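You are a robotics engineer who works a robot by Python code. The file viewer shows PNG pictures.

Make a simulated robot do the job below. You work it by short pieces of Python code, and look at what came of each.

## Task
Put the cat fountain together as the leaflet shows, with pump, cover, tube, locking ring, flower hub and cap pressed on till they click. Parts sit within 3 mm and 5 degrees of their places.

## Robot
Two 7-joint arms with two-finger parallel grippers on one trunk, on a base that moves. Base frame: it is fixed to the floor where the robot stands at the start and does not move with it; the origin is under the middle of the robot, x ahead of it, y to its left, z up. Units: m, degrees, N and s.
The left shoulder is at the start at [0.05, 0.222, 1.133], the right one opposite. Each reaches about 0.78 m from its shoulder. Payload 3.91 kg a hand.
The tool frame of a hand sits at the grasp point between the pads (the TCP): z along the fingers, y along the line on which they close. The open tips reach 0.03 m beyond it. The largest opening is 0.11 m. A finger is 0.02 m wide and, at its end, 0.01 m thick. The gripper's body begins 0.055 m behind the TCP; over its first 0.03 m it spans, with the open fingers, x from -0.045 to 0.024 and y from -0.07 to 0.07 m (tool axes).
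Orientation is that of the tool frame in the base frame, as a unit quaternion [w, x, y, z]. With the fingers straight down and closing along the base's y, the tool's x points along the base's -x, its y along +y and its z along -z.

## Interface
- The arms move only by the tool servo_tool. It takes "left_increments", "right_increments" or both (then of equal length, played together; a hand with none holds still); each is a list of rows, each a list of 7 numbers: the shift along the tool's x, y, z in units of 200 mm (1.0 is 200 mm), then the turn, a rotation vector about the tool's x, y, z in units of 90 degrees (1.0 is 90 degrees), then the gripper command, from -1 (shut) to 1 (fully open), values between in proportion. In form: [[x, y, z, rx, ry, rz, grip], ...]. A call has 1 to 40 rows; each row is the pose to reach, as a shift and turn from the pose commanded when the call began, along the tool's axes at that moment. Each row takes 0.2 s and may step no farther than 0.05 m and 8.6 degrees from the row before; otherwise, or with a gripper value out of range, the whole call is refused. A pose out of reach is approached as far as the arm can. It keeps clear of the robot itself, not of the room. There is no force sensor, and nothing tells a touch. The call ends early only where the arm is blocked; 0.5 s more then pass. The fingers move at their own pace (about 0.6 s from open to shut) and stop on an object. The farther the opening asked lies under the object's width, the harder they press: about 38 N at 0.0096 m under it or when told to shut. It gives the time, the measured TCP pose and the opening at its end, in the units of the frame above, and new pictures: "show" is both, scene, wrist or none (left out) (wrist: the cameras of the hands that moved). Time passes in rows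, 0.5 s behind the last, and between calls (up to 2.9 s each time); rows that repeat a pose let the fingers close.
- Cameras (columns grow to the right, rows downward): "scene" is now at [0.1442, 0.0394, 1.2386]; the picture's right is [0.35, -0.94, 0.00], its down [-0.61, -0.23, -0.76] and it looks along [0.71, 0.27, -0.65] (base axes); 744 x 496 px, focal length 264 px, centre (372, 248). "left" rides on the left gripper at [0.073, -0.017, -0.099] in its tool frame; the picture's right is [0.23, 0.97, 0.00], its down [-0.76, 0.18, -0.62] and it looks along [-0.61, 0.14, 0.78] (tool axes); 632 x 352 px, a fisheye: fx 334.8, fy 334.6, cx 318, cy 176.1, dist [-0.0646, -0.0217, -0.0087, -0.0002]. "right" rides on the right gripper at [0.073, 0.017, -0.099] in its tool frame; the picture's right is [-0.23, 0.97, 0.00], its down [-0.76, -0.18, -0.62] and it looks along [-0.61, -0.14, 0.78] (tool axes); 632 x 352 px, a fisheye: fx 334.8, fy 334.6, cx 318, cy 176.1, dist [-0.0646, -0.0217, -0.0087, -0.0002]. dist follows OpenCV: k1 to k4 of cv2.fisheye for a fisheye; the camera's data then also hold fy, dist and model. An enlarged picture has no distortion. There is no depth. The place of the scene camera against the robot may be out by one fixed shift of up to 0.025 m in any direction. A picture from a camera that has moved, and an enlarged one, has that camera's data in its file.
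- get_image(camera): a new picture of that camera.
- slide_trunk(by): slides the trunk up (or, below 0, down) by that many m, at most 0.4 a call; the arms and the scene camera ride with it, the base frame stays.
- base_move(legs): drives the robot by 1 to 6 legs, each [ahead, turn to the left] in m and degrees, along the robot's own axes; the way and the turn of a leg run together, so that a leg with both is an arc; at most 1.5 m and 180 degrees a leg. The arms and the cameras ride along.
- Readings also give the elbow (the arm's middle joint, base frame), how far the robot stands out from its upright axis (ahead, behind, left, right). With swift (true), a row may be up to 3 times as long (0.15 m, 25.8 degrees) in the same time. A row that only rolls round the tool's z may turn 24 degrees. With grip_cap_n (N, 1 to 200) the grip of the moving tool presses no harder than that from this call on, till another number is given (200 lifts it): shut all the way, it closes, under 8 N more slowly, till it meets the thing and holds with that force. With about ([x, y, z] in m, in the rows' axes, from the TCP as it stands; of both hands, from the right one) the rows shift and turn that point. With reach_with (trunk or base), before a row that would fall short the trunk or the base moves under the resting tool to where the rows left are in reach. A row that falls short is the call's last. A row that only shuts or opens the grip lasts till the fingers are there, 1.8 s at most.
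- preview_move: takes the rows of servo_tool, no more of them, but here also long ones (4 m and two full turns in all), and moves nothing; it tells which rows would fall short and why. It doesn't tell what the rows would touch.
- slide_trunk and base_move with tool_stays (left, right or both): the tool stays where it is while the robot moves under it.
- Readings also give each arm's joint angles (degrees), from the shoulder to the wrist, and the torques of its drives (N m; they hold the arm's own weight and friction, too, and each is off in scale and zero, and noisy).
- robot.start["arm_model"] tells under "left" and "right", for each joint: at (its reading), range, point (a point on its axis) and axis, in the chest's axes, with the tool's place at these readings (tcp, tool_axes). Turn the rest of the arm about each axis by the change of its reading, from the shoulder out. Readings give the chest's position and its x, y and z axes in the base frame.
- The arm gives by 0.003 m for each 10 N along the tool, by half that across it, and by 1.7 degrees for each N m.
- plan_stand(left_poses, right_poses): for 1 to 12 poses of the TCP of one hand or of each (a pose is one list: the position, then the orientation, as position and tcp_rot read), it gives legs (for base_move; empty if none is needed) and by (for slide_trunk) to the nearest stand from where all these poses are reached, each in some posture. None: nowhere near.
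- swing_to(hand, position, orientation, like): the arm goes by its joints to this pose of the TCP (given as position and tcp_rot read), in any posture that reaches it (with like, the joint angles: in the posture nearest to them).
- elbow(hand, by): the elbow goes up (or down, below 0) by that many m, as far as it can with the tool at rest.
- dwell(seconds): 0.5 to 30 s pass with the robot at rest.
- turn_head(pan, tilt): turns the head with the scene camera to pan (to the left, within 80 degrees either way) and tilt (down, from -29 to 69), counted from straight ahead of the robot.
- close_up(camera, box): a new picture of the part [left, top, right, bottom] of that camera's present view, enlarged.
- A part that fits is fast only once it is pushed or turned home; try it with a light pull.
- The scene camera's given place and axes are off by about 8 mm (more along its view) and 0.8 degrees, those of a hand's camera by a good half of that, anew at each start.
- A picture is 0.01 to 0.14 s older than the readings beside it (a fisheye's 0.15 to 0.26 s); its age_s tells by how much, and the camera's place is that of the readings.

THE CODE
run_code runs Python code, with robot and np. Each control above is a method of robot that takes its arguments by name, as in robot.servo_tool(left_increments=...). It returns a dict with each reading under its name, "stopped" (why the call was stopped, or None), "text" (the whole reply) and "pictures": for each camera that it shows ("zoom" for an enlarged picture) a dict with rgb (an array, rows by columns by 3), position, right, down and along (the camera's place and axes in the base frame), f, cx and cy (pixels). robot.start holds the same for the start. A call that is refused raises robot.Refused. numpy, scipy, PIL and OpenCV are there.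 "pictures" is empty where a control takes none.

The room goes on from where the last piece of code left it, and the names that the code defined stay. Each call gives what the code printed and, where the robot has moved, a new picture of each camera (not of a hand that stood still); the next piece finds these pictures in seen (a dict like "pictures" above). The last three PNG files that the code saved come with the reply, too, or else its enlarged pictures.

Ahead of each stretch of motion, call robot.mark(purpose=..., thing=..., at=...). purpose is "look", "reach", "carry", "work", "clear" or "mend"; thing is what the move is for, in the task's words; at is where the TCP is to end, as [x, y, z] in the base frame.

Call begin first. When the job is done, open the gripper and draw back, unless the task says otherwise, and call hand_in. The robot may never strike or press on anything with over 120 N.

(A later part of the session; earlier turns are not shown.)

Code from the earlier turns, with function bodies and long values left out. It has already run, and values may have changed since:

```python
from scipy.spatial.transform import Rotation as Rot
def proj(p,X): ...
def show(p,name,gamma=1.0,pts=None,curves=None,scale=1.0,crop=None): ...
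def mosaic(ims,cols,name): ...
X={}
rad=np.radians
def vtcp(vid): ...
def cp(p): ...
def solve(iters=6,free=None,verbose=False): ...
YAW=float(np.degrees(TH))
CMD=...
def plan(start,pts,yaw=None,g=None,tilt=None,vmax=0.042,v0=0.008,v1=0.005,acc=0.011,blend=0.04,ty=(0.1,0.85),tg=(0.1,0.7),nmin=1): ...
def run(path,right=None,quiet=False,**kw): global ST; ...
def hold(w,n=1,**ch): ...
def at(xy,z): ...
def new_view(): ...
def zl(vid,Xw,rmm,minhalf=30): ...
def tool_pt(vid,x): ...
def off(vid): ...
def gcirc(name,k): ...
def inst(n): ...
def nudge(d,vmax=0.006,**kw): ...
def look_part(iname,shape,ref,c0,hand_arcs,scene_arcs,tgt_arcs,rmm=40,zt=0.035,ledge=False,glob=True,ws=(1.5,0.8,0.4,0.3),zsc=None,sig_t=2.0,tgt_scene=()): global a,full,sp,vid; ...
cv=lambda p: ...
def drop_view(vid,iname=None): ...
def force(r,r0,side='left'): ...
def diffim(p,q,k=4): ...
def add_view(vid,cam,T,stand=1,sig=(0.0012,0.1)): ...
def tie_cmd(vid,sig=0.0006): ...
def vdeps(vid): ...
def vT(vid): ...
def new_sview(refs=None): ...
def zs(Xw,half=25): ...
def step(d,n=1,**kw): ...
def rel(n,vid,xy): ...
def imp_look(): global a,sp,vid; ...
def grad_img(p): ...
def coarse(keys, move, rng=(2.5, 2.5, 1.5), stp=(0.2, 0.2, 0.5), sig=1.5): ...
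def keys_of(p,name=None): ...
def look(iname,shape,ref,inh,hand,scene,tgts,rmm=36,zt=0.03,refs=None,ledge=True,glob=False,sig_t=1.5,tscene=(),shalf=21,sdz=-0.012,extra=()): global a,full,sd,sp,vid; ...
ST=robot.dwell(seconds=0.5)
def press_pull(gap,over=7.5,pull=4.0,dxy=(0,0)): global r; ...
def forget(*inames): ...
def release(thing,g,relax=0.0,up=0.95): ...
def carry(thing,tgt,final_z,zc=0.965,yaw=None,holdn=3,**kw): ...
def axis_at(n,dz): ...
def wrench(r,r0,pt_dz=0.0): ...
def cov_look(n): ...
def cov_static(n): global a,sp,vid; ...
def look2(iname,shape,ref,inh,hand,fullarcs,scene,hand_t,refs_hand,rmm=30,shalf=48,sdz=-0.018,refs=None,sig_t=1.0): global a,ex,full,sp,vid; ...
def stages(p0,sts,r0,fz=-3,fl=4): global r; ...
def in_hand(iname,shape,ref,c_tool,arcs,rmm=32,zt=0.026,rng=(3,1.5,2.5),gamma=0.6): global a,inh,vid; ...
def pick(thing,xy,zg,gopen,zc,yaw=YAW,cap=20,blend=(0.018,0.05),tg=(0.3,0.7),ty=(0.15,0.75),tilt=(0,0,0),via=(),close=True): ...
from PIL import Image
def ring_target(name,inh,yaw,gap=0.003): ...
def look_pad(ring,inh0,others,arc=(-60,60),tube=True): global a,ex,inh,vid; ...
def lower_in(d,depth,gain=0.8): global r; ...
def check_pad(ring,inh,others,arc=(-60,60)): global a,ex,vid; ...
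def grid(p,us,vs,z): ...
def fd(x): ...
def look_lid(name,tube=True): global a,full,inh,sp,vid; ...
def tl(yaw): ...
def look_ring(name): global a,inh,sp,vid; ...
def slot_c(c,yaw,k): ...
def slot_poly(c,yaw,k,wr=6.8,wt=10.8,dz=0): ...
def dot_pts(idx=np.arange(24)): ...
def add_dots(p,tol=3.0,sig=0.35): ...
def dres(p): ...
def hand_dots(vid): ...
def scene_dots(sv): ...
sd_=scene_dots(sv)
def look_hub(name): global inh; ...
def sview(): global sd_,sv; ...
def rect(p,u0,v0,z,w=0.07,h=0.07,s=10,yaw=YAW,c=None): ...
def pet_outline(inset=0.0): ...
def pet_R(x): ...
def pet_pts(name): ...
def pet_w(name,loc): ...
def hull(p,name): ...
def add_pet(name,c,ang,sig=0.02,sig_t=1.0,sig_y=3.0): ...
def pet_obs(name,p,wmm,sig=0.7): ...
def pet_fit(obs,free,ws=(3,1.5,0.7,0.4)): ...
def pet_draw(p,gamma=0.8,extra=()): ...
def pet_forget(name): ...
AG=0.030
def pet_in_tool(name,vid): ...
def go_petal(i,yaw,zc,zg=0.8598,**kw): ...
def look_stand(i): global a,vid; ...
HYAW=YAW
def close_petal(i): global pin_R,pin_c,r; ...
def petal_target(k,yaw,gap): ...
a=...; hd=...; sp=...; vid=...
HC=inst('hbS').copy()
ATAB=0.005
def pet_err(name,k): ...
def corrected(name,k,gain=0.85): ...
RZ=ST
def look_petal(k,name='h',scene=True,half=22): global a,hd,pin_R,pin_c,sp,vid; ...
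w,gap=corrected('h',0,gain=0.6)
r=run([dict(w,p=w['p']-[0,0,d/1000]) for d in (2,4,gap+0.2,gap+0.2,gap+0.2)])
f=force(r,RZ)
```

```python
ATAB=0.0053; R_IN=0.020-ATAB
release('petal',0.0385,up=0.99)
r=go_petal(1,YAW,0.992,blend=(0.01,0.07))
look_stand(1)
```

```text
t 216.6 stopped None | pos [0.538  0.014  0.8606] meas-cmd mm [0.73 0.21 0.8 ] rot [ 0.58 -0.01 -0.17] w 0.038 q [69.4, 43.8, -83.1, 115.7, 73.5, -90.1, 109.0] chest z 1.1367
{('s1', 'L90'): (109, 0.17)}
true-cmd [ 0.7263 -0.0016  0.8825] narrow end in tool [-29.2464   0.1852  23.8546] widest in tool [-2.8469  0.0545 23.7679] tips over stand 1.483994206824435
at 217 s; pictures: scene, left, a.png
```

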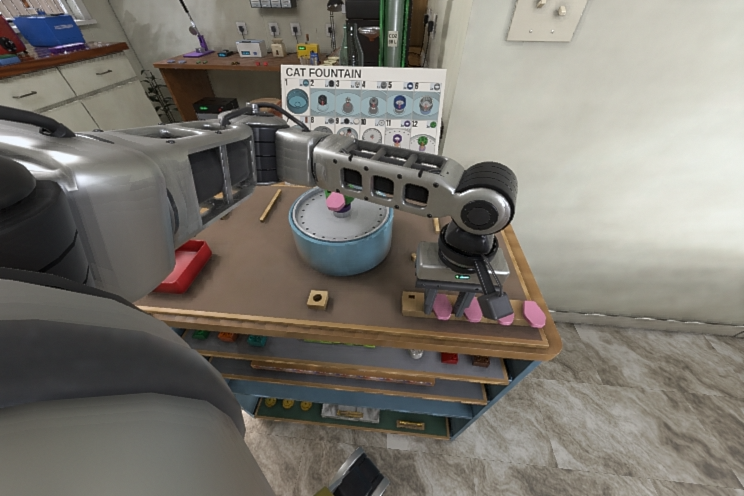

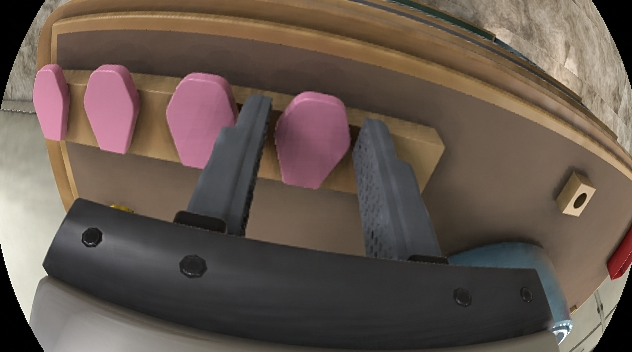

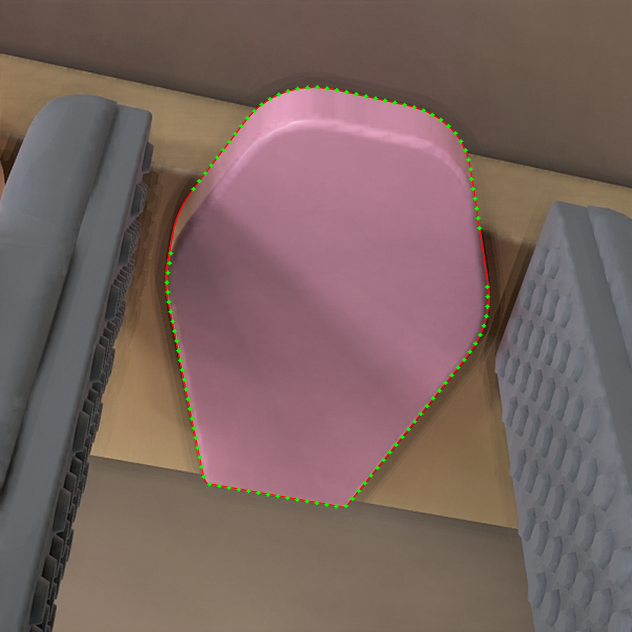

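```python
print(ST['left_elbow'])
def check_placed(ks,half=26):
    sview(); p=zs(HC+[0,0,0.0],half)
    for k in ks:
        n='f%d'%k; pet_forget(n); s,an=slot_c(HC,HYAW,k); add_pet(n,HC+R_IN*np.array([np.cos(an),np.sin(an),0])+[0,0,0.008],np.degrees(an),sig=[0.0006,0.0006,0.001],sig_t=4)
    pet_fit([('f%d'%k,p) for k in ks],['P_f%d'%k for k in ks],ws=(2.5,1.2,0.6,0.4))
    for k in ks:
        pet_err('f%d'%k,k); print(' droop deg %.2f'%np.degrees(np.arcsin(-pet_R(X['P_f%d'%k])[2,0])))
    return pet_draw(p)
im=check_placed([0]); Image.fromarray(im).save('b.png')
def turn_plan(pts,yaw,blend,t0=0.2,t1=0.9,g=None,tg=0.3,v0=0.005,v1=0.003,rate=8.0):
    st=CMD['left']; dy=yaw-st['yaw']; nrot=int(np.ceil(abs(dy)/rate))+2 if abs(dy)>1 else 1
    path=plan(st,pts,blend=blend,v0=v0,v1=v1,g=g,tg=(tg,1),nmin=int(np.ceil(nrot/(t1-t0)))); n=len(path)
    i0=int(round(t0*n)); i1=max(int(round(t1*n)),i0+nrot); i1=min(i1,n); m=i1-i0
    sp_=np.minimum(np.minimum(np.arange(1,m+1),np.arange(m,0,-1))/3,1); fr=np.r_[np.zeros(i0),np.cumsum(sp_)/sp_.sum(),np.ones(n-i1)]
    for w,f in zip(path,fr): w['yaw']=float(st['yaw']+dy*f); w['tilt']=tl(w['yaw'])
    assert np.abs(np.diff([st['yaw']]+[w['yaw'] for w in path])).max()<8.55
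    return path
def carry_petal(k,yaw,via=(),gap=0.0128,bias=(0,0,0),zc=0.997):
    tgt=petal_target(k,yaw,gap)+bias
    robot.mark(purpose='carry',thing='petal',at=[float(tgt[0]),float(tgt[1]),float(tgt[2]-gap)])
    path=turn_plan([at(CMD['left']['p'],zc)]+list(via)+[at(tgt,zc),tgt],yaw,[0.06]+[0.05]*len(via)+[0.009]); print(len(path),'rows')
    return run(path+hold(path[-1],3))
if close_petal(1):
    pet_forget('h'); r=carry_petal(1,YAW+72,bias=[0.0004,0.0004,0]); e=look_petal(1)
```

```text
[0.508, 0.2982, 1.0576]
{('f0', 'S90'): (71, 0.1)}
tab-slot mm [ 0.22  0.37 -0.24] radial -0.34 tang -0.26 yaw err 0.58 tilt [ 2.24 -3.79]
 droop deg 4.35
t 217.4 stopped None | pos [0.538  0.014  0.8606] meas-cmd mm [0.73 0.21 0.8 ] rot [ 0.56  0.11 -0.17] w 0.0311 q [69.4, 43.8, -83.1, 115.7, 73.5, -90.1, 109.0] chest z 1.1367
16 rows
t 221.3 stopped None | pos [0.6289 0.2097 0.9841] meas-cmd mm [-0.37 -1.27 -1.45] rot [-0.18  0.64  0.14] w 0.0311 q [79.7, 72.5, -70.1, 105.8, 90.2, -100.8, 143.2] chest z 1.1342
{('h', 'L91'): (96, 0.13)}
tab-slot mm [-1.49 -0.06 12.  ] radial -0.03 tang -1.49 yaw err 0.48 tilt [ 0.14 -0.17]
{('h', 'L91'): (95, 0.18), ('h', 'S91'): (59, 0.12)}
[(10, np.float64(0.11)), (9, np.float64(0.12)), (15, np.float64(0.23))] true-cmd [-1.8125 -0.6542 -0.6479]
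tab-slot mm [-1.42 -0.34 12.11] radial 0.26 tang -1.44 yaw err 0.50 tilt [-0.26 -0.1 ]
at 221 s; pictures: scene, left, b.png, a.png
```

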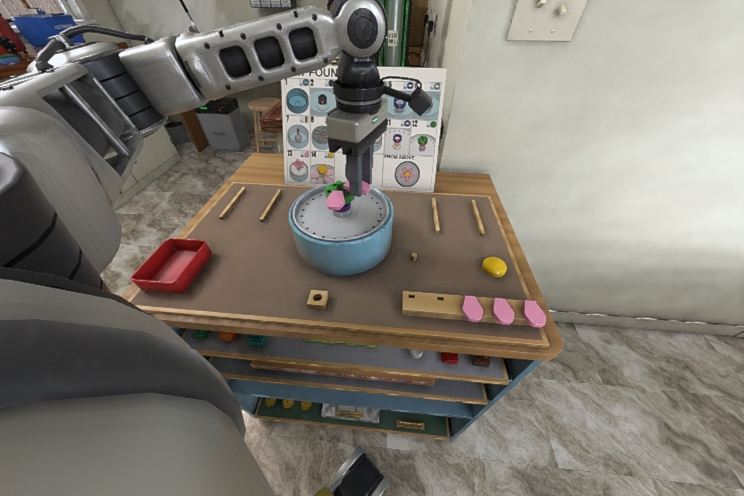

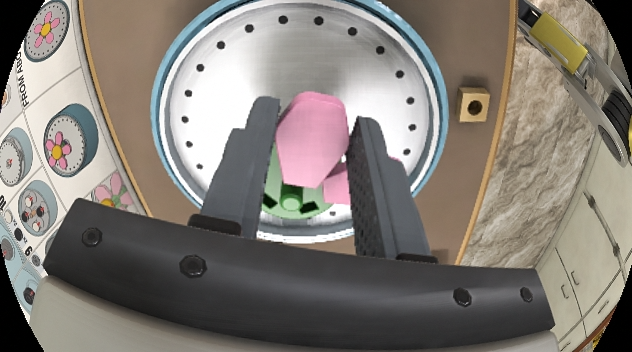

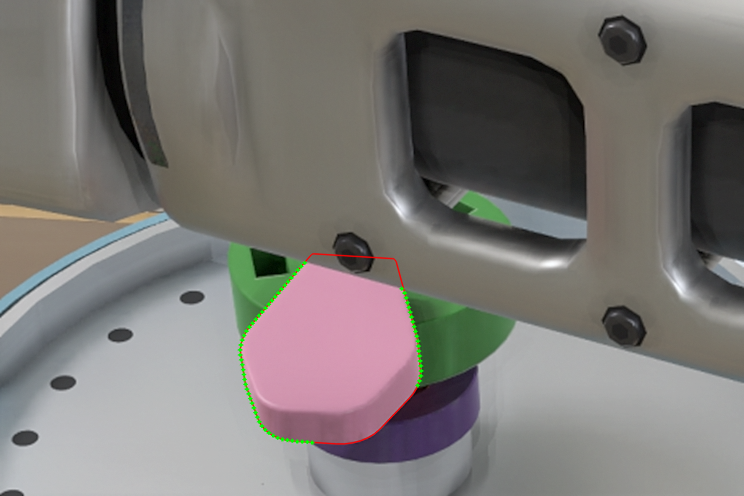

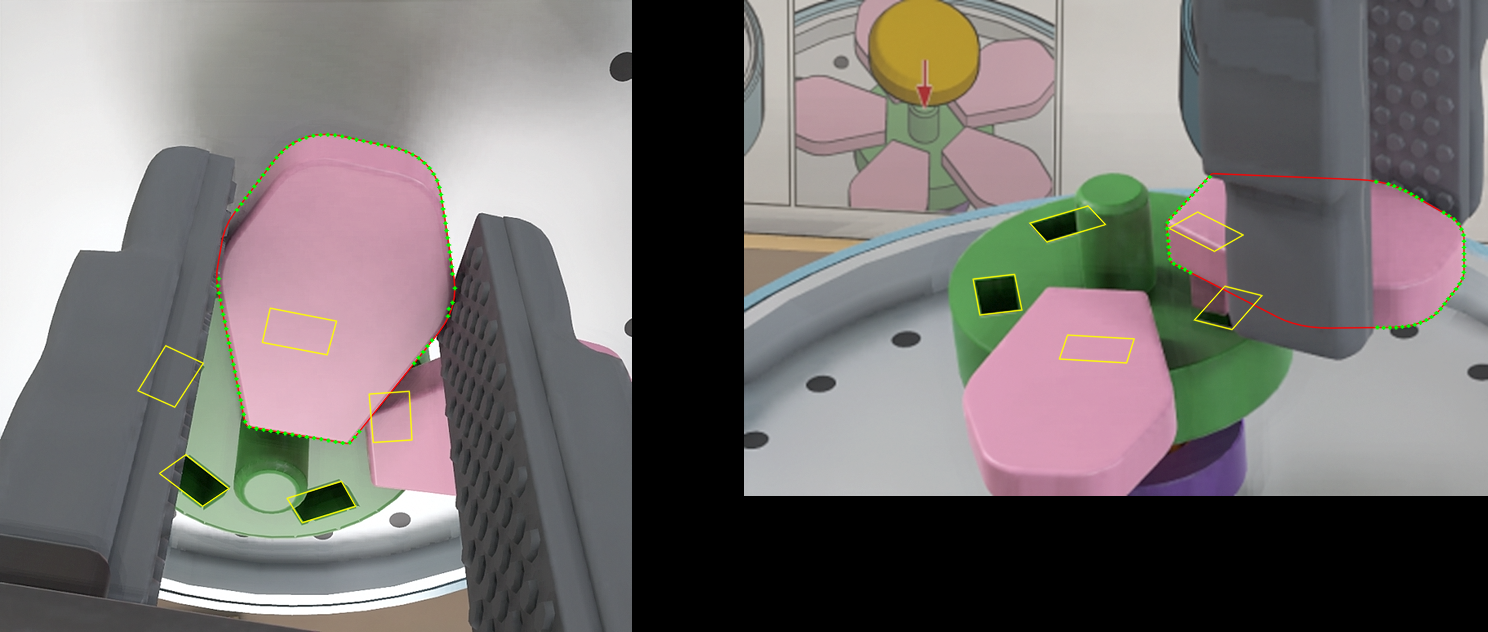

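```python
def tab_lines(name,L=0.010,at_=None):
    at_=ATAB if at_ is None else at_
    c=[[at_+i*0.003,j*0.005] for i,j in ((1,1),(1,-1),(-1,-1),(-1,1),(1,1))]
    return [pet_w(name,[[x,y,-0.008-L] for x,y in c])]+[pet_w(name,[[x,y,-0.008],[x,y,-0.008-L]]) for x,y in c[:4]]
tz=zs(slot_c(HC,HYAW,1)[0]+[0,0,0.006],7)
mosaic([show(tz,None,0.6),show(tz,None,0.6,curves=[proj(cp(tz),e) for e in tab_lines('h')]+[(proj(cp(tz),slot_poly(HC,HYAW,1)),(255,255,0))])],2,'a.png')
```

```text
at 221 s; pictures: a.png
```

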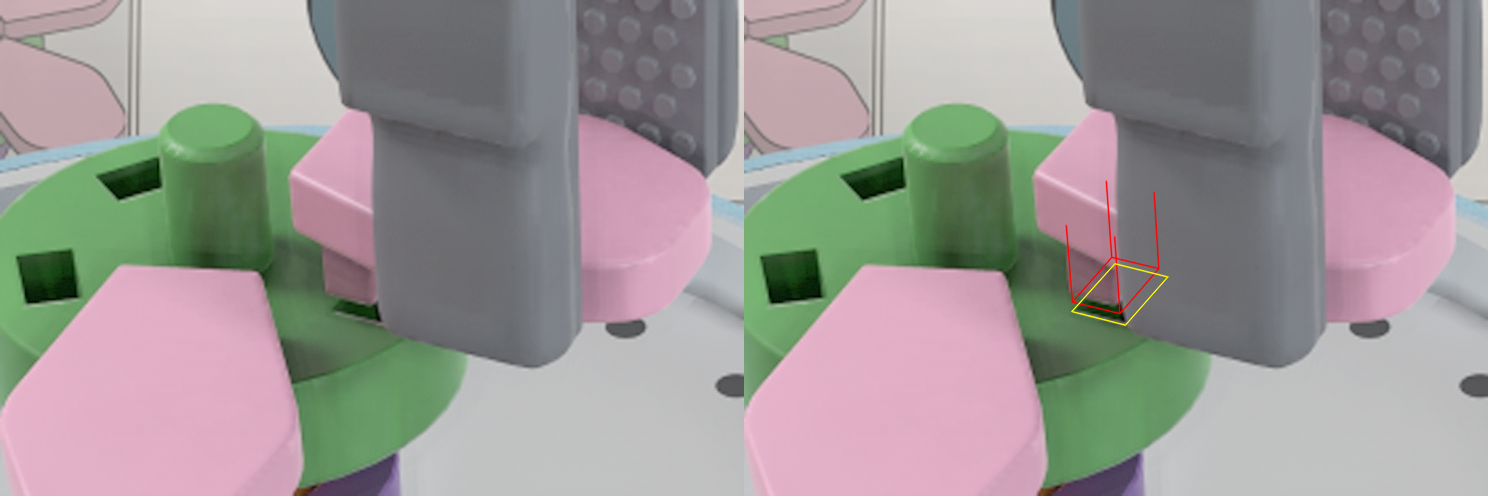

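```python
def enter(k,gain=0.75,to=8.3):
    global r,RZ
    w,gap=corrected('h',k,gain=gain); RZ=ST; t=gap-to
    r=run([dict(w,p=w['p']-[0,0,d/1000]) for d in (min(0.3,t),t*0.5,t,t,t)]); print(force(r,RZ)); return look_petal(k)
def seat(k,gain=0.7):
    global r
    w,gap=corrected('h',k,gain=gain)
    r=run([dict(w,p=w['p']-[0,0,d/1000]) for d in (0,gap*0.3,gap*0.65,gap+0.2,gap+0.2,gap+0.2)]); print(force(r,RZ)); return look_petal(k)
e=enter(1)
```

```text
tab-slot mm [-1.42 -0.34 12.11] radial 0.26 tang -1.44 yaw err 0.50 tilt [-0.26 -0.1 ]
t 222.4 stopped None | pos [0.6296 0.2116 0.9817] meas-cmd mm [-0.53  0.39 -0.05] rot [-0.01  0.49  0.15] w 0.0311 q [79.4, 72.7, -70.2, 105.7, 90.0, -100.4, 142.3] chest z 1.1343
[-0.1  0.6 -1.4]
{('h', 'L92'): (99, 0.11)}
tab-slot mm [-0.66  1.3   9.65] radial -1.34 tang -0.58 yaw err -0.02 tilt [ 0.29 -0.14]
{('h', 'L92'): (99, 0.15), ('h', 'S92'): (58, 0.2)}
[(10, np.float64(0.11)), (9, np.float64(0.09)), (15, np.float64(0.23))] true-cmd [-2.096   0.5783  0.8739]
tab-slot mm [-0.61  1.16  9.87] radial -1.19 tang -0.54 yaw err -0.02 tilt [-0.17  0.04]
at 222 s; pictures: scene, a.png
```

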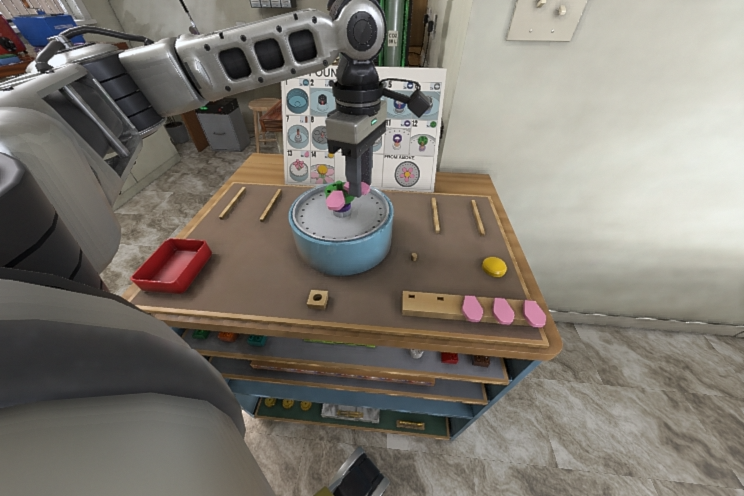

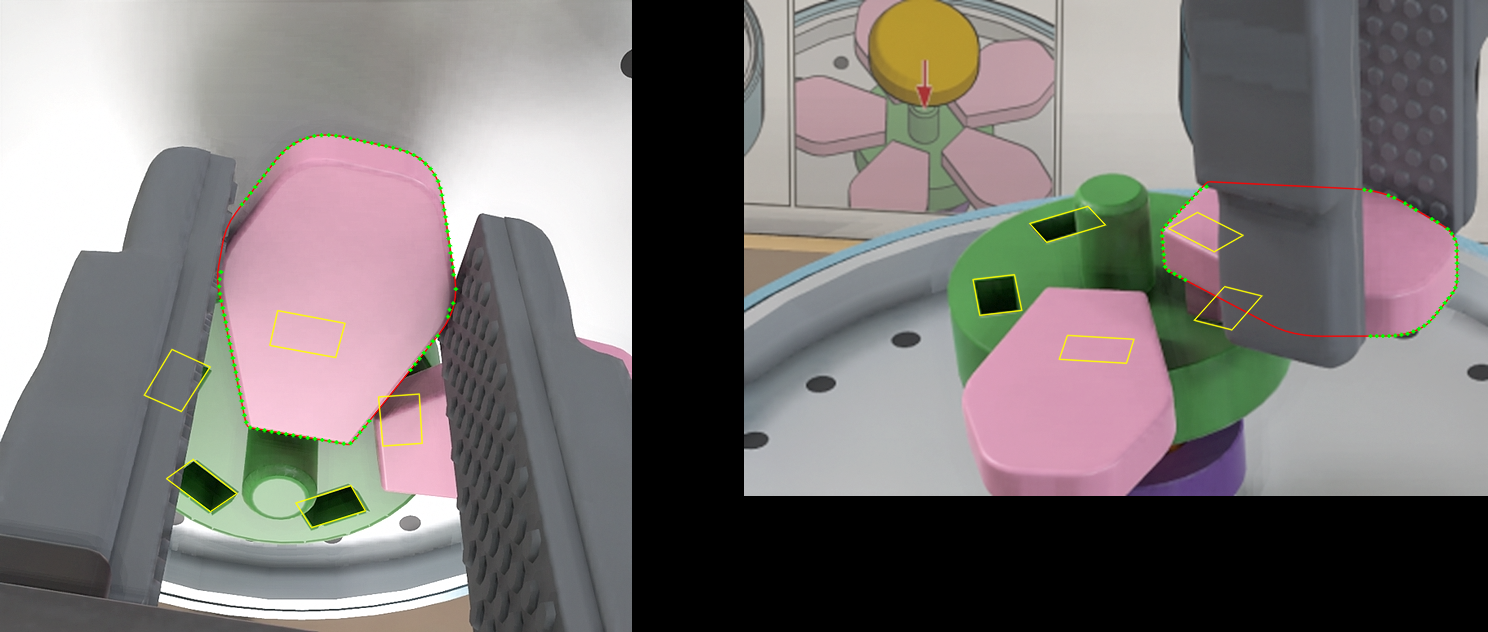

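```python
def slide_in(k,gain=0.85,down=1.5):
    global r
    w0=dict(CMD['left']); w,gap=corrected('h',k,gain=gain)
    r=run([dict(w,p=(w['p']+w0['p'])/2),dict(w),dict(w,p=w['p']-[0,0,down/2000])]+hold(dict(w,p=w['p']-[0,0,down/1000]),3)); print(force(r,RZ)); return look_petal(k)
e=slide_in(1)
```

```text
tab-slot mm [-0.61  1.16  9.87] radial -1.19 tang -0.54 yaw err -0.02 tilt [-0.17  0.04]
t 223.7 stopped None | pos [0.6306 0.2099 0.9808] meas-cmd mm [-0.04 -0.33  0.55] rot [-0.01  0.49  0.15] w 0.0311 q [79.2, 72.2, -70.3, 105.3, 89.7, -100.3, 142.4] chest z 1.1343
[ 0.4  0.5 -3.7]
{('h', 'L93'): (100, 0.12)}
tab-slot mm [ 0.82 -0.09  8.68] radial 0.13 tang 0.81 yaw err 0.01 tilt [ 1.22 -0.05]
{('h', 'L93'): (102, 0.2), ('h', 'S93'): (58, 0.17)}
[(10, np.float64(0.12)), (9, np.float64(0.13)), (14, np.float64(0.05))] true-cmd [-1.093  -0.0024  0.9063]
tab-slot mm [ 0.9  -0.29  8.86] radial 0.34 tang 0.88 yaw err -0.03 tilt [0.99 0.13]
at 224 s; pictures: scene, a.png
```

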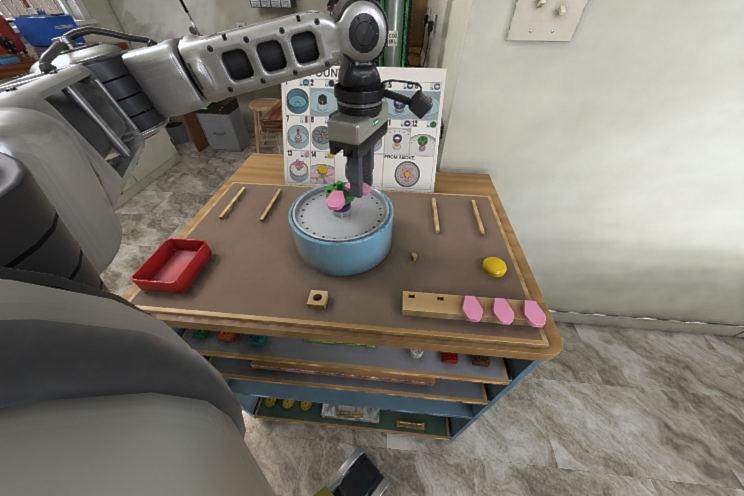

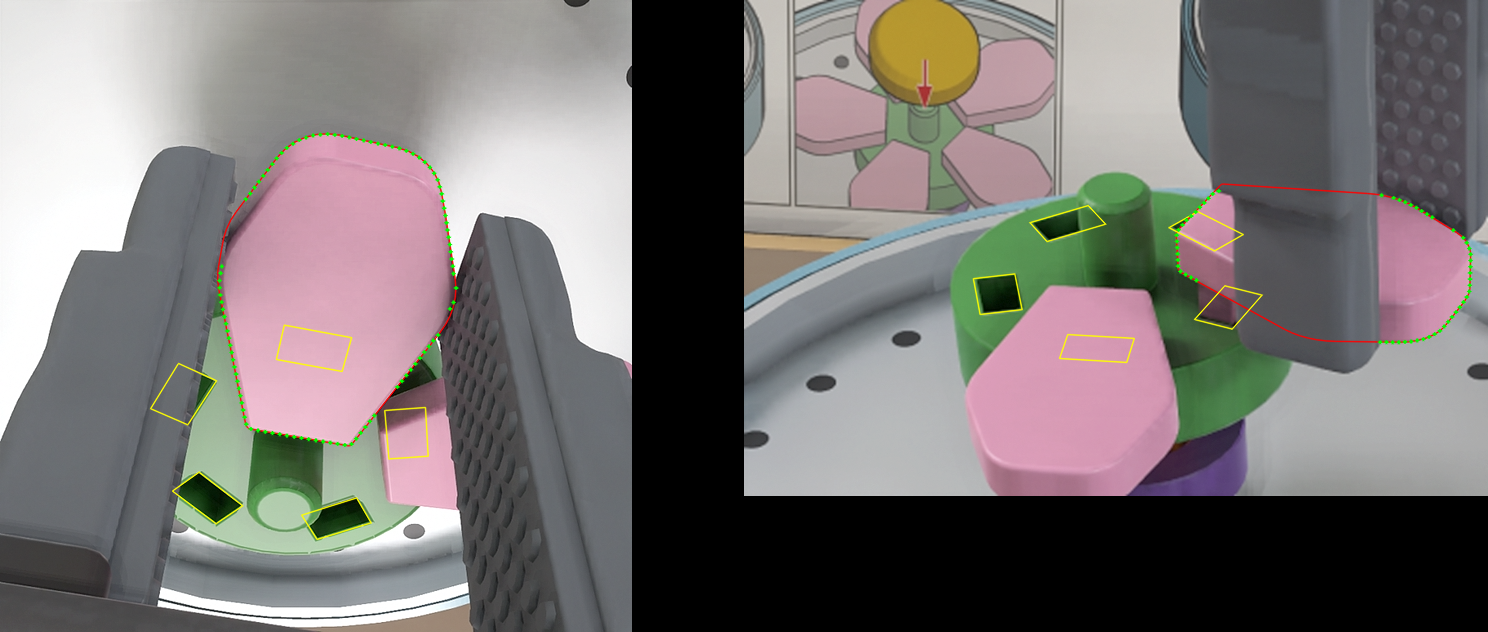

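```python
w,gap=corrected('h',1,gain=0.55)
r=run(hold(w,3)); print(force(r,RZ)); e=look_petal(1)
```

```text
tab-slot mm [ 0.9  -0.29  8.86] radial 0.34 tang 0.88 yaw err -0.03 tilt [0.99 0.13]
t 224.4 stopped None | pos [0.6292 0.2108 0.9788] meas-cmd mm [-0.95  0.41 -1.45] rot [-0.17  0.48  0.15] w 0.0311 q [79.1, 72.6, -70.3, 105.7, 89.8, -100.0, 142.4] chest z 1.1342
[-0.6  1.2  0.4]
{('h', 'L94'): (99, 0.12)}
tab-slot mm [-0.4   0.27  7.79] radial -0.29 tang -0.38 yaw err -0.01 tilt [ 1.25 -0.08]
{('h', 'L94'): (98, 0.19), ('h', 'S94'): (58, 0.15)}
[(10, np.float64(0.09)), (9, np.float64(0.09)), (15, np.float64(0.22))] true-cmd [-1.8434  0.3102  0.0143]
tab-slot mm [-0.31  0.08  8.01] radial -0.10 tang -0.31 yaw err -0.04 tilt [0.93 0.02]
at 224 s; pictures: scene, a.png
```

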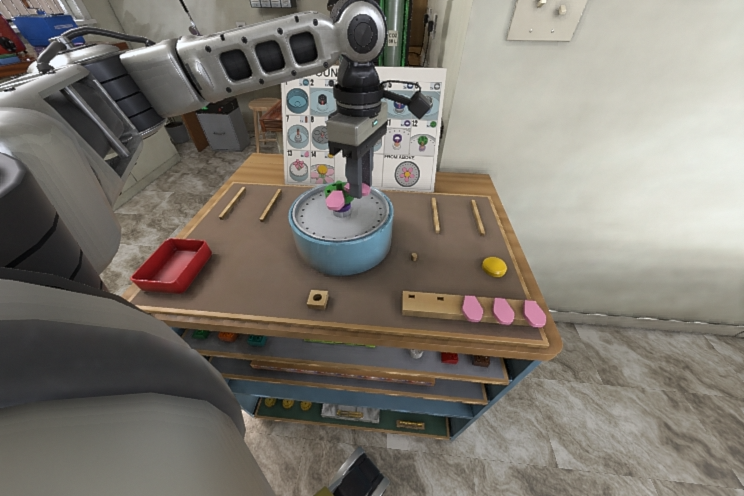

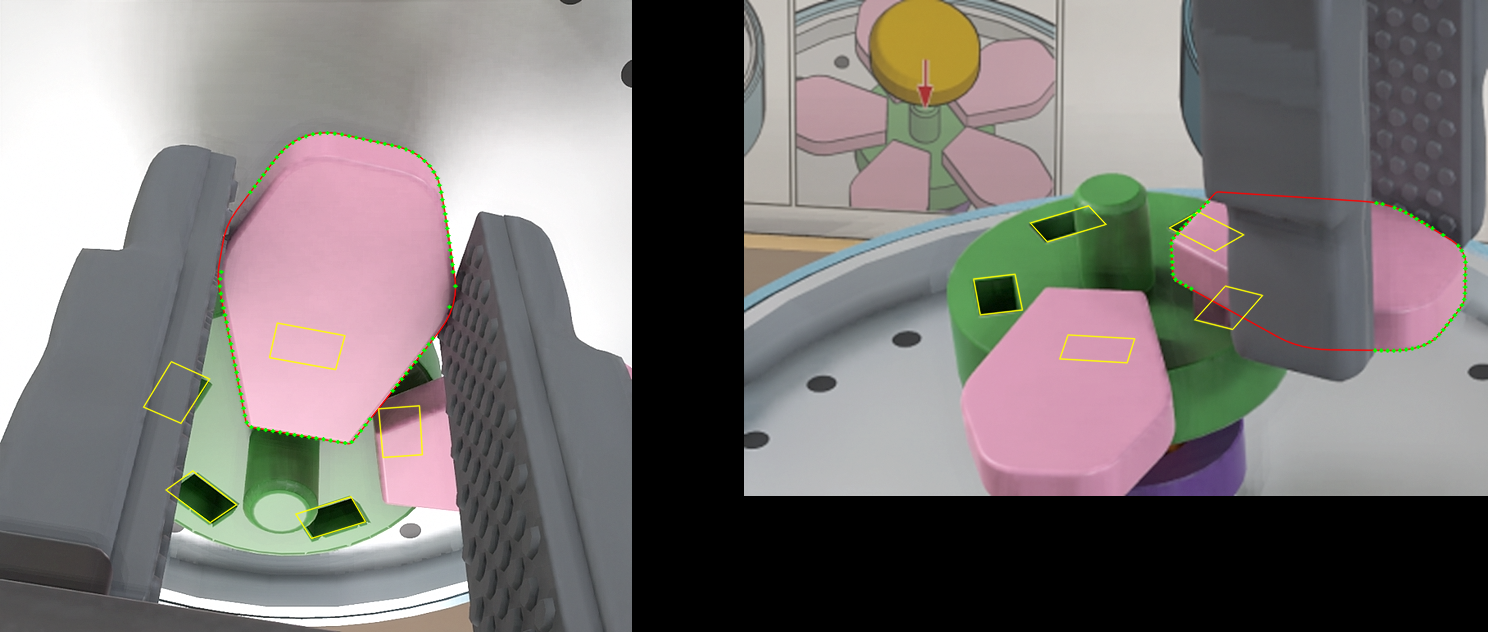

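```python
e=seat(1,gain=0.2)
```

```text
tab-slot mm [-0.31  0.08  8.01] radial -0.10 tang -0.31 yaw err -0.04 tilt [0.93 0.02]
t 225.7 stopped None | pos [0.6293 0.2107 0.9726] meas-cmd mm [-0.91  0.33  0.56] rot [-0.17  0.48  0.15] w 0.0311 q [78.1, 72.7, -70.7, 105.8, 89.2, -98.9, 142.3] chest z 1.1343
[-0.5  1.2 -1. ]
{('h', 'L95'): (104, 0.12)}
tab-slot mm [-0.26  0.23  0.04] radial -0.25 tang -0.24 yaw err 0.01 tilt [ 1.24 -0.08]
{('h', 'L95'): (103, 0.15), ('h', 'S95'): (64, 0.19)}
[(9, np.float64(0.1)), (8, np.float64(0.1)), (15, np.float64(0.23))] true-cmd [-1.7259  0.2733  0.3081]
tab-slot mm [-0.19  0.03  0.17] radial -0.04 tang -0.19 yaw err -0.03 tilt [0.98 0.19]
at 226 s; pictures: scene, left, a.png
```

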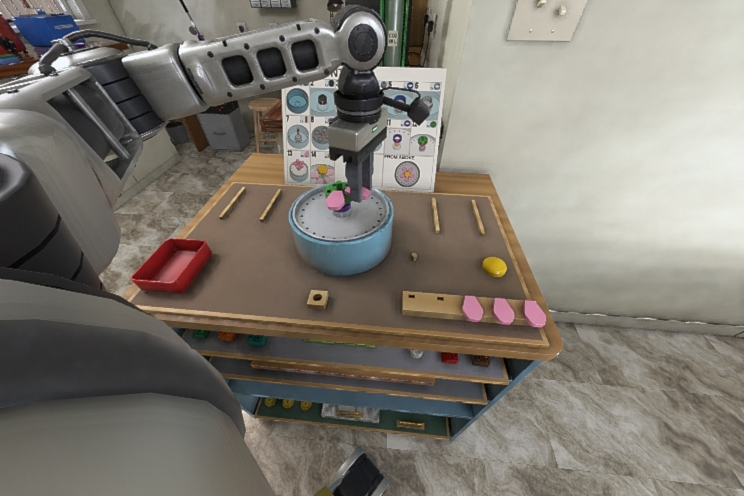

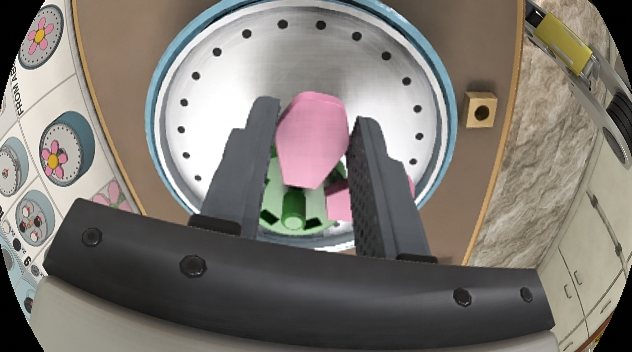

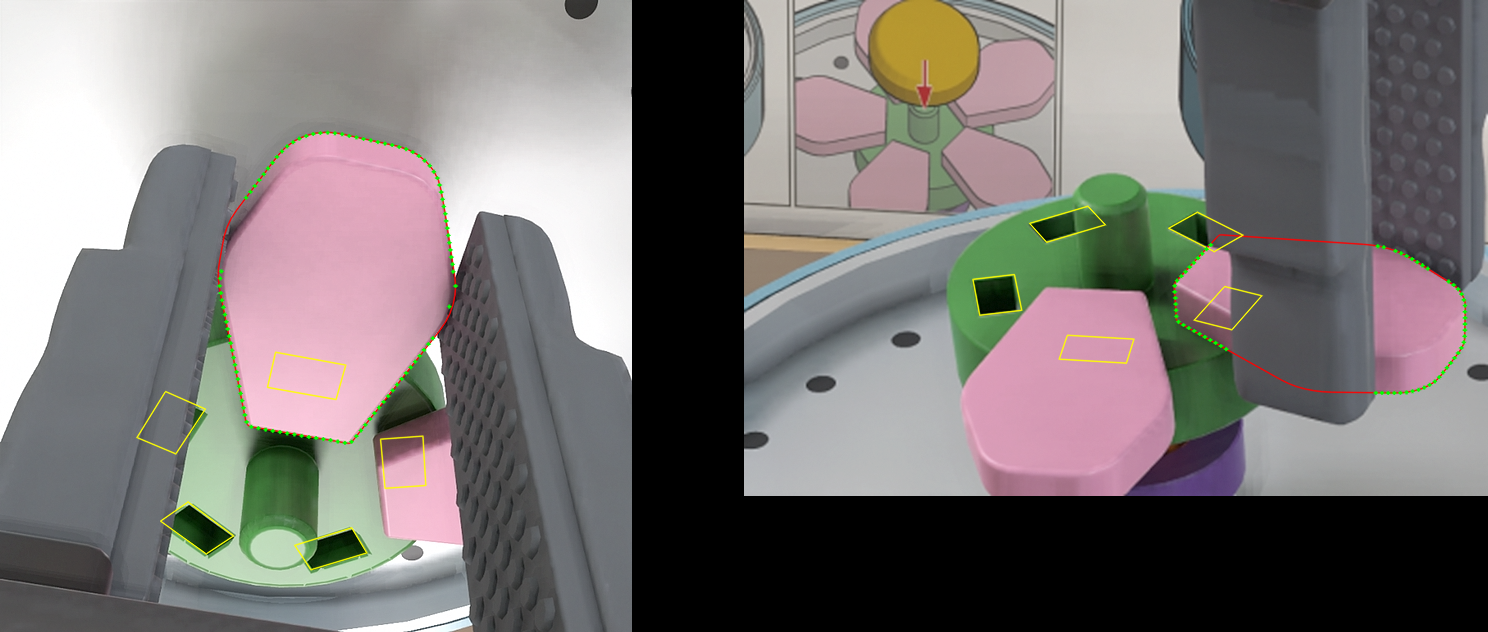

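```python
def go_petal(i,yaw,zc=0.993,zg=0.8596,via=()):
    g=pet_w('s%d'%i,[AG,0,0]); tgt=at(g,zg)
    robot.mark(purpose='reach',thing='petal',at=[float(v) for v in tgt])
    path=turn_plan([at(CMD['left']['p'],zc)]+list(via)+[at(g,zc),tgt],yaw,[0.01]+[0.05]*len(via)+[0.07],t0=0.2,t1=0.8,g=0.0385,tg=0.0,v0=0.006,v1=0.002); print(len(path),'rows')
    return run(path+hold(path[-1],3),grip_cap_n=25)
pet_forget('h')
release('petal',0.0385,up=0.993)
r=go_petal(2,YAW); print(r['left_elbow'])
look_stand(2)
```

```text
19 rows
t 231.0 stopped None | pos [ 0.5544 -0.0327  0.8611] meas-cmd mm [-0.83 -0.87  1.5 ] rot [ 0.47 -0.03  0.16] w 0.0386 q [72.2, 34.7, -84.7, 106.7, 74.6, -89.8, 109.8] chest z 1.1344
[0.5266, 0.2548, 1.0609]
{('s2', 'L96'): (114, 0.23)}
true-cmd [-1.1517 -0.355   1.4135] narrow end in tool [-31.1221  -0.2529  24.322 ] widest in tool [-4.7222 -0.2701 24.2322] tips over stand 1.8145441026627962
at 231 s; pictures: scene, left, a.png
```

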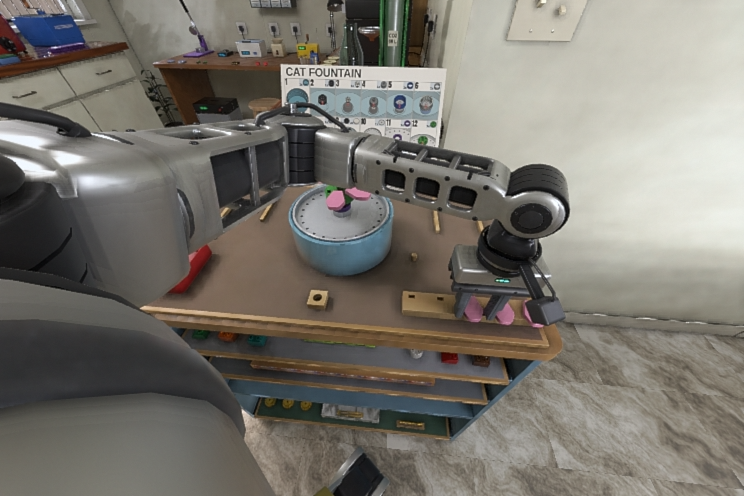

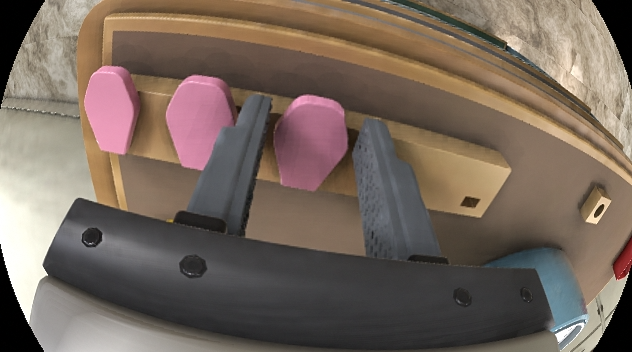

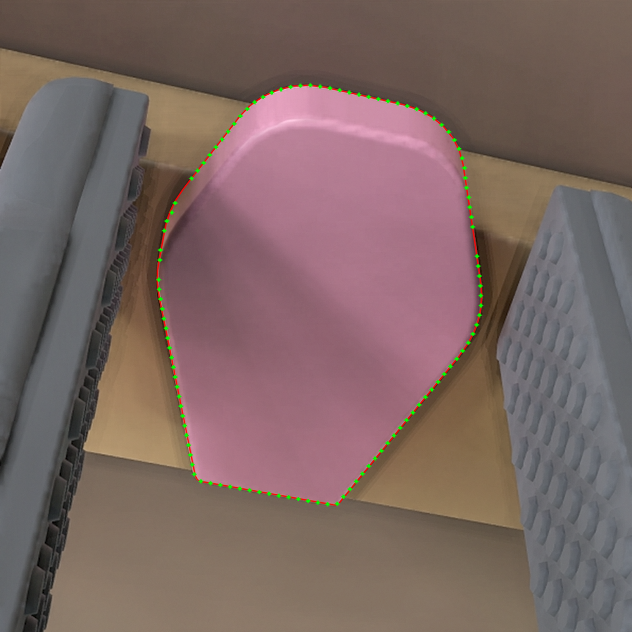

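```python
if close_petal(2):
    pet_forget('h'); r=carry_petal(4,YAW-72,zc=1.005,gap=0.0125,bias=[0.0006,0.0004,0]); e=look_petal(4)
```

```text
t 231.8 stopped None | pos [ 0.5544 -0.0326  0.8611] meas-cmd mm [-0.83 -0.77  1.5 ] rot [ 0.47 -0.03  0.16] w 0.0311 q [72.2, 34.7, -84.7, 106.7, 74.6, -89.8, 109.8] chest z 1.1344
16 rows
t 235.7 stopped None | pos [0.5977 0.291  0.9857] meas-cmd mm [ 0.21  0.83 -0.02] rot [ 0.16 -0.46 -0.09] w 0.0311 q [78.1, 88.5, -70.5, 110.4, 92.0, -97.0, -11.9] chest z 1.136
{('h', 'L97'): (105, 0.14)}
tab-slot mm [ 0.11  0.21 11.77] radial 0.09 tang -0.22 yaw err -0.38 tilt [0.5  0.91]
{('h', 'L97'): (105, 0.19), ('h', 'S97'): (27, 0.14)}
[(8, np.float64(0.06)), (8, np.float64(0.05)), (15, np.float64(0.27))] true-cmd [-0.4829  0.2916 -0.3216]
tab-slot mm [-0.01  0.35 11.81] radial 0.27 tang -0.21 yaw err -0.36 tilt [0.93 0.61]
at 236 s; pictures: scene, left, a.png
```

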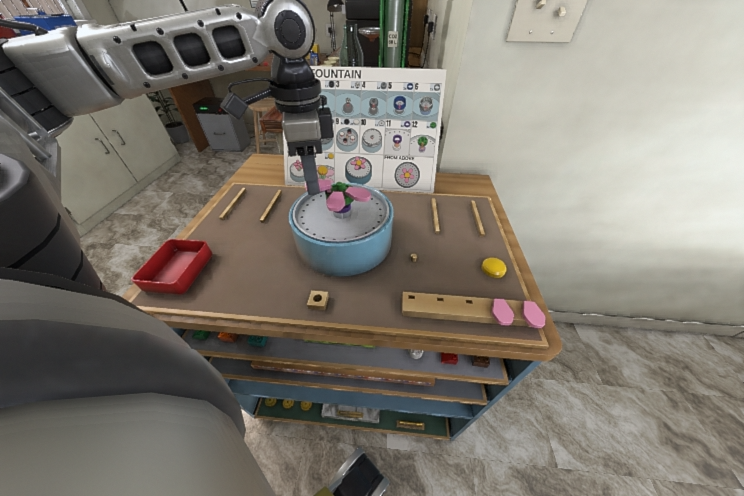

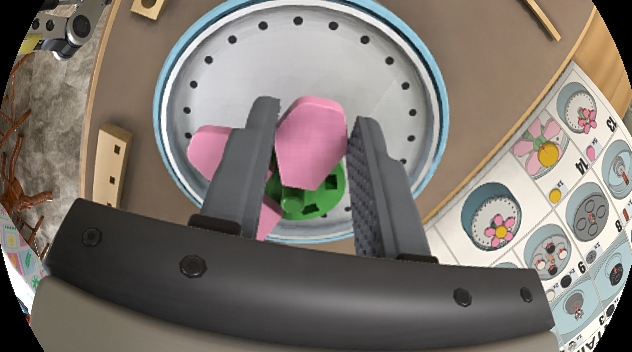

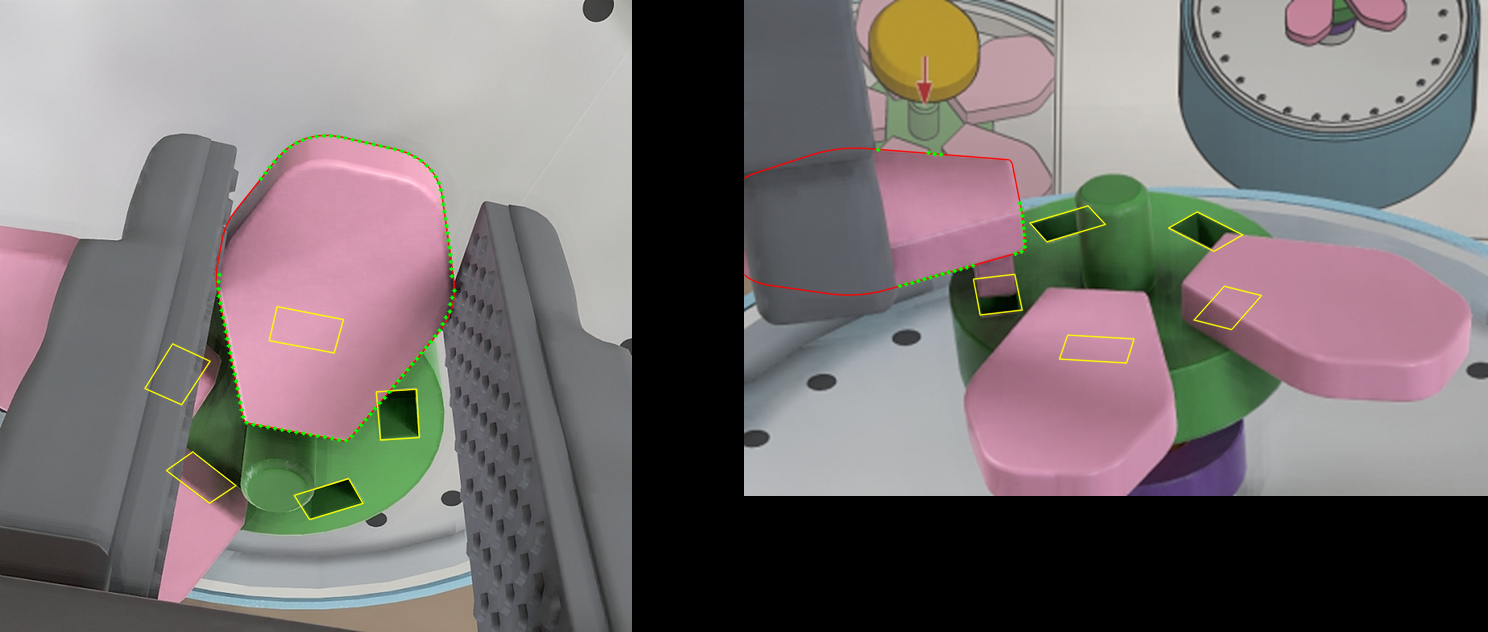

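```python
e=enter(4,gain=0.0,to=7.8)
if e[0][2]<8.6: e=seat(4,gain=0.3)
```

```text
tab-slot mm [-0.01  0.35 11.81] radial 0.27 tang -0.21 yaw err -0.36 tilt [0.93 0.61]
t 236.8 stopped None | pos [0.5969 0.2911 0.9821] meas-cmd mm [-0.59  0.93  0.39] rot [ 0.06 -0.41 -0.09] w 0.0311 q [77.6, 88.7, -70.7, 110.5, 91.9, -96.2, -12.0] chest z 1.136
[-0.7  1.3 -0. ]
{('h', 'L98'): (105, 0.18)}
tab-slot mm [-0.02  0.38  8.32] radial 0.31 tang -0.23 yaw err -0.39 tilt [0.69 0.56]
{('h', 'L98'): (105, 0.2), ('h', 'S98'): (31, 0.12)}
[(8, np.float64(0.09)), (7, np.float64(0.11)), (16, np.float64(0.27))] true-cmd [-0.7085  0.5439  0.1557]
tab-slot mm [-0.23  0.51  8.28] radial 0.54 tang -0.14 yaw err -0.45 tilt [0.78 0.65]
tab-slot mm [-0.23  0.51  8.28] radial 0.54 tang -0.14 yaw err -0.45 tilt [0.78 0.65]
t 238.1 stopped None | pos [0.5966 0.2913 0.9731] meas-cmd mm [-0.96  1.28 -0.12] rot [ 0.06 -0.41  0.06] w 0.0311 q [76.6, 88.8, -71.4, 110.7, 91.3, -94.7, -11.9] chest z 1.136
[-0.7  0.6 -0.3]
{('h', 'L99'): (104, 0.18)}
tab-slot mm [ 0.12 -0.31 -0.32] radial -0.31 tang 0.10 yaw err -0.34 tilt [0.76 0.49]
{('h', 'L99'): (104, 0.2), ('h', 'S99'): (53, 0.2)}
[(8, np.float64(0.06)), (7, np.float64(0.1)), (14, np.float64(0.29))] true-cmd [-0.6266 -0.0343  0.0456]
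tab-slot mm [-0.11 -0.14 -0.18] radial -0.04 tang 0.17 yaw err -0.29 tilt [0.64 0.84]
at 238 s; pictures: scene, left, a.png
```

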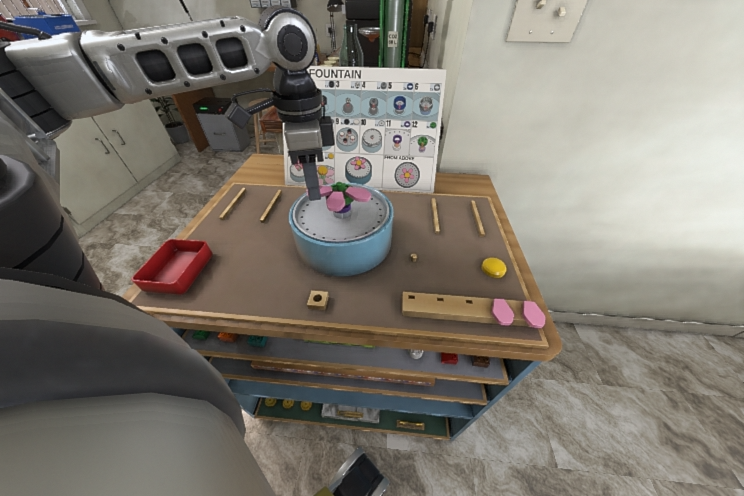

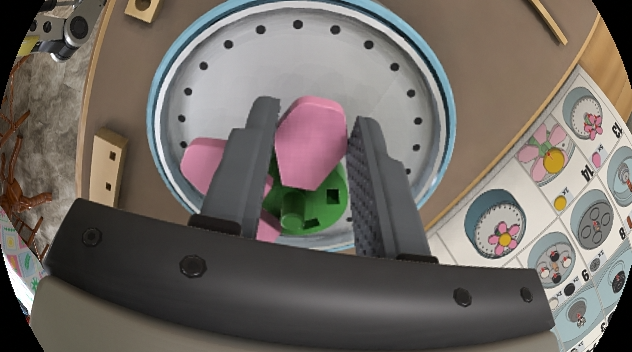

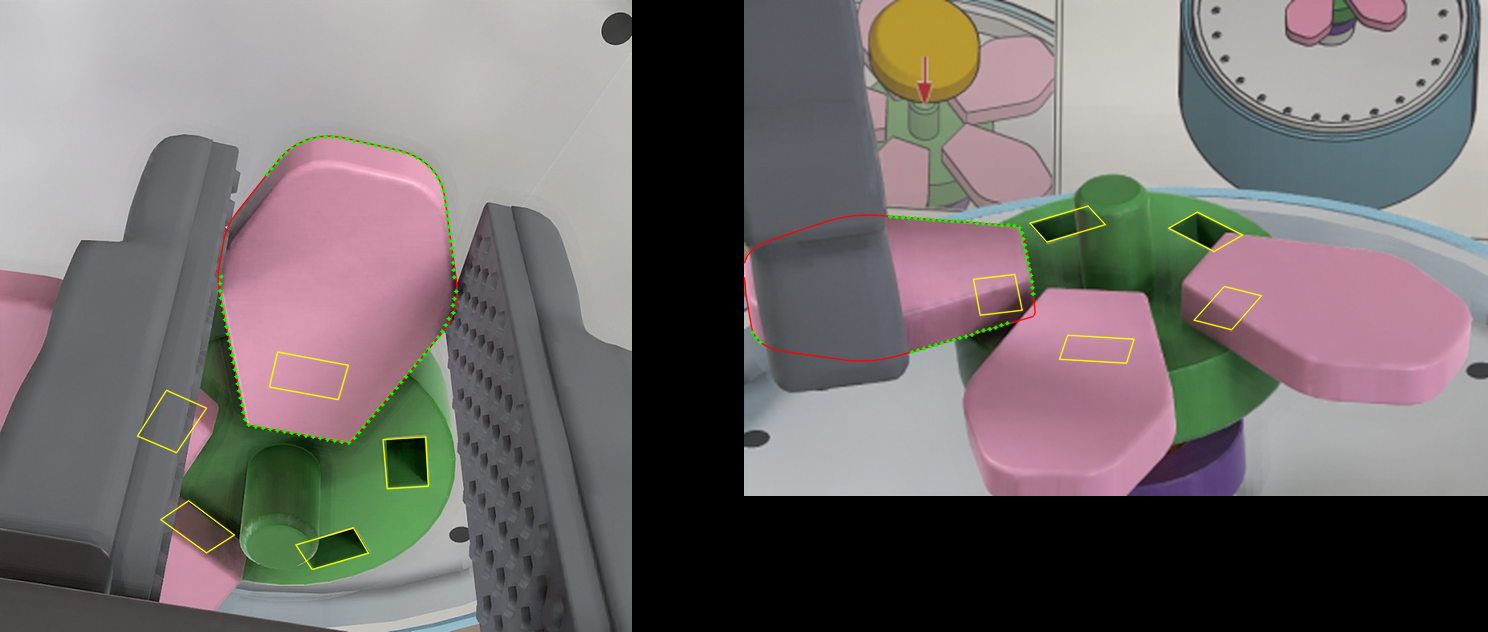

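```python
pet_forget('h')
release('petal',0.0385,up=0.996)
r=go_petal(3,YAW,zc=0.996); print(r['left_elbow'])
look_stand(3)
```

```text
19 rows
t 243.4 stopped None | pos [ 0.5728 -0.0775  0.8598] meas-cmd mm [-0.08 -0.06  0.2 ] rot [0.23 0.04 0.05] w 0.0383 q [73.8, 25.9, -85.7, 95.5, 75.3, -88.8, 107.5] chest z 1.1382
[0.5363, 0.2113, 1.0631]
{('s3', 'L100'): (106, 0.17)}
true-cmd [-0.4901  0.648   0.8385] narrow end in tool [-30.2123  -0.8451  23.4183] widest in tool [-3.8123 -0.8737 23.4033] tips over stand 1.2387235575104238
at 243 s; pictures: scene, left, a.png
```

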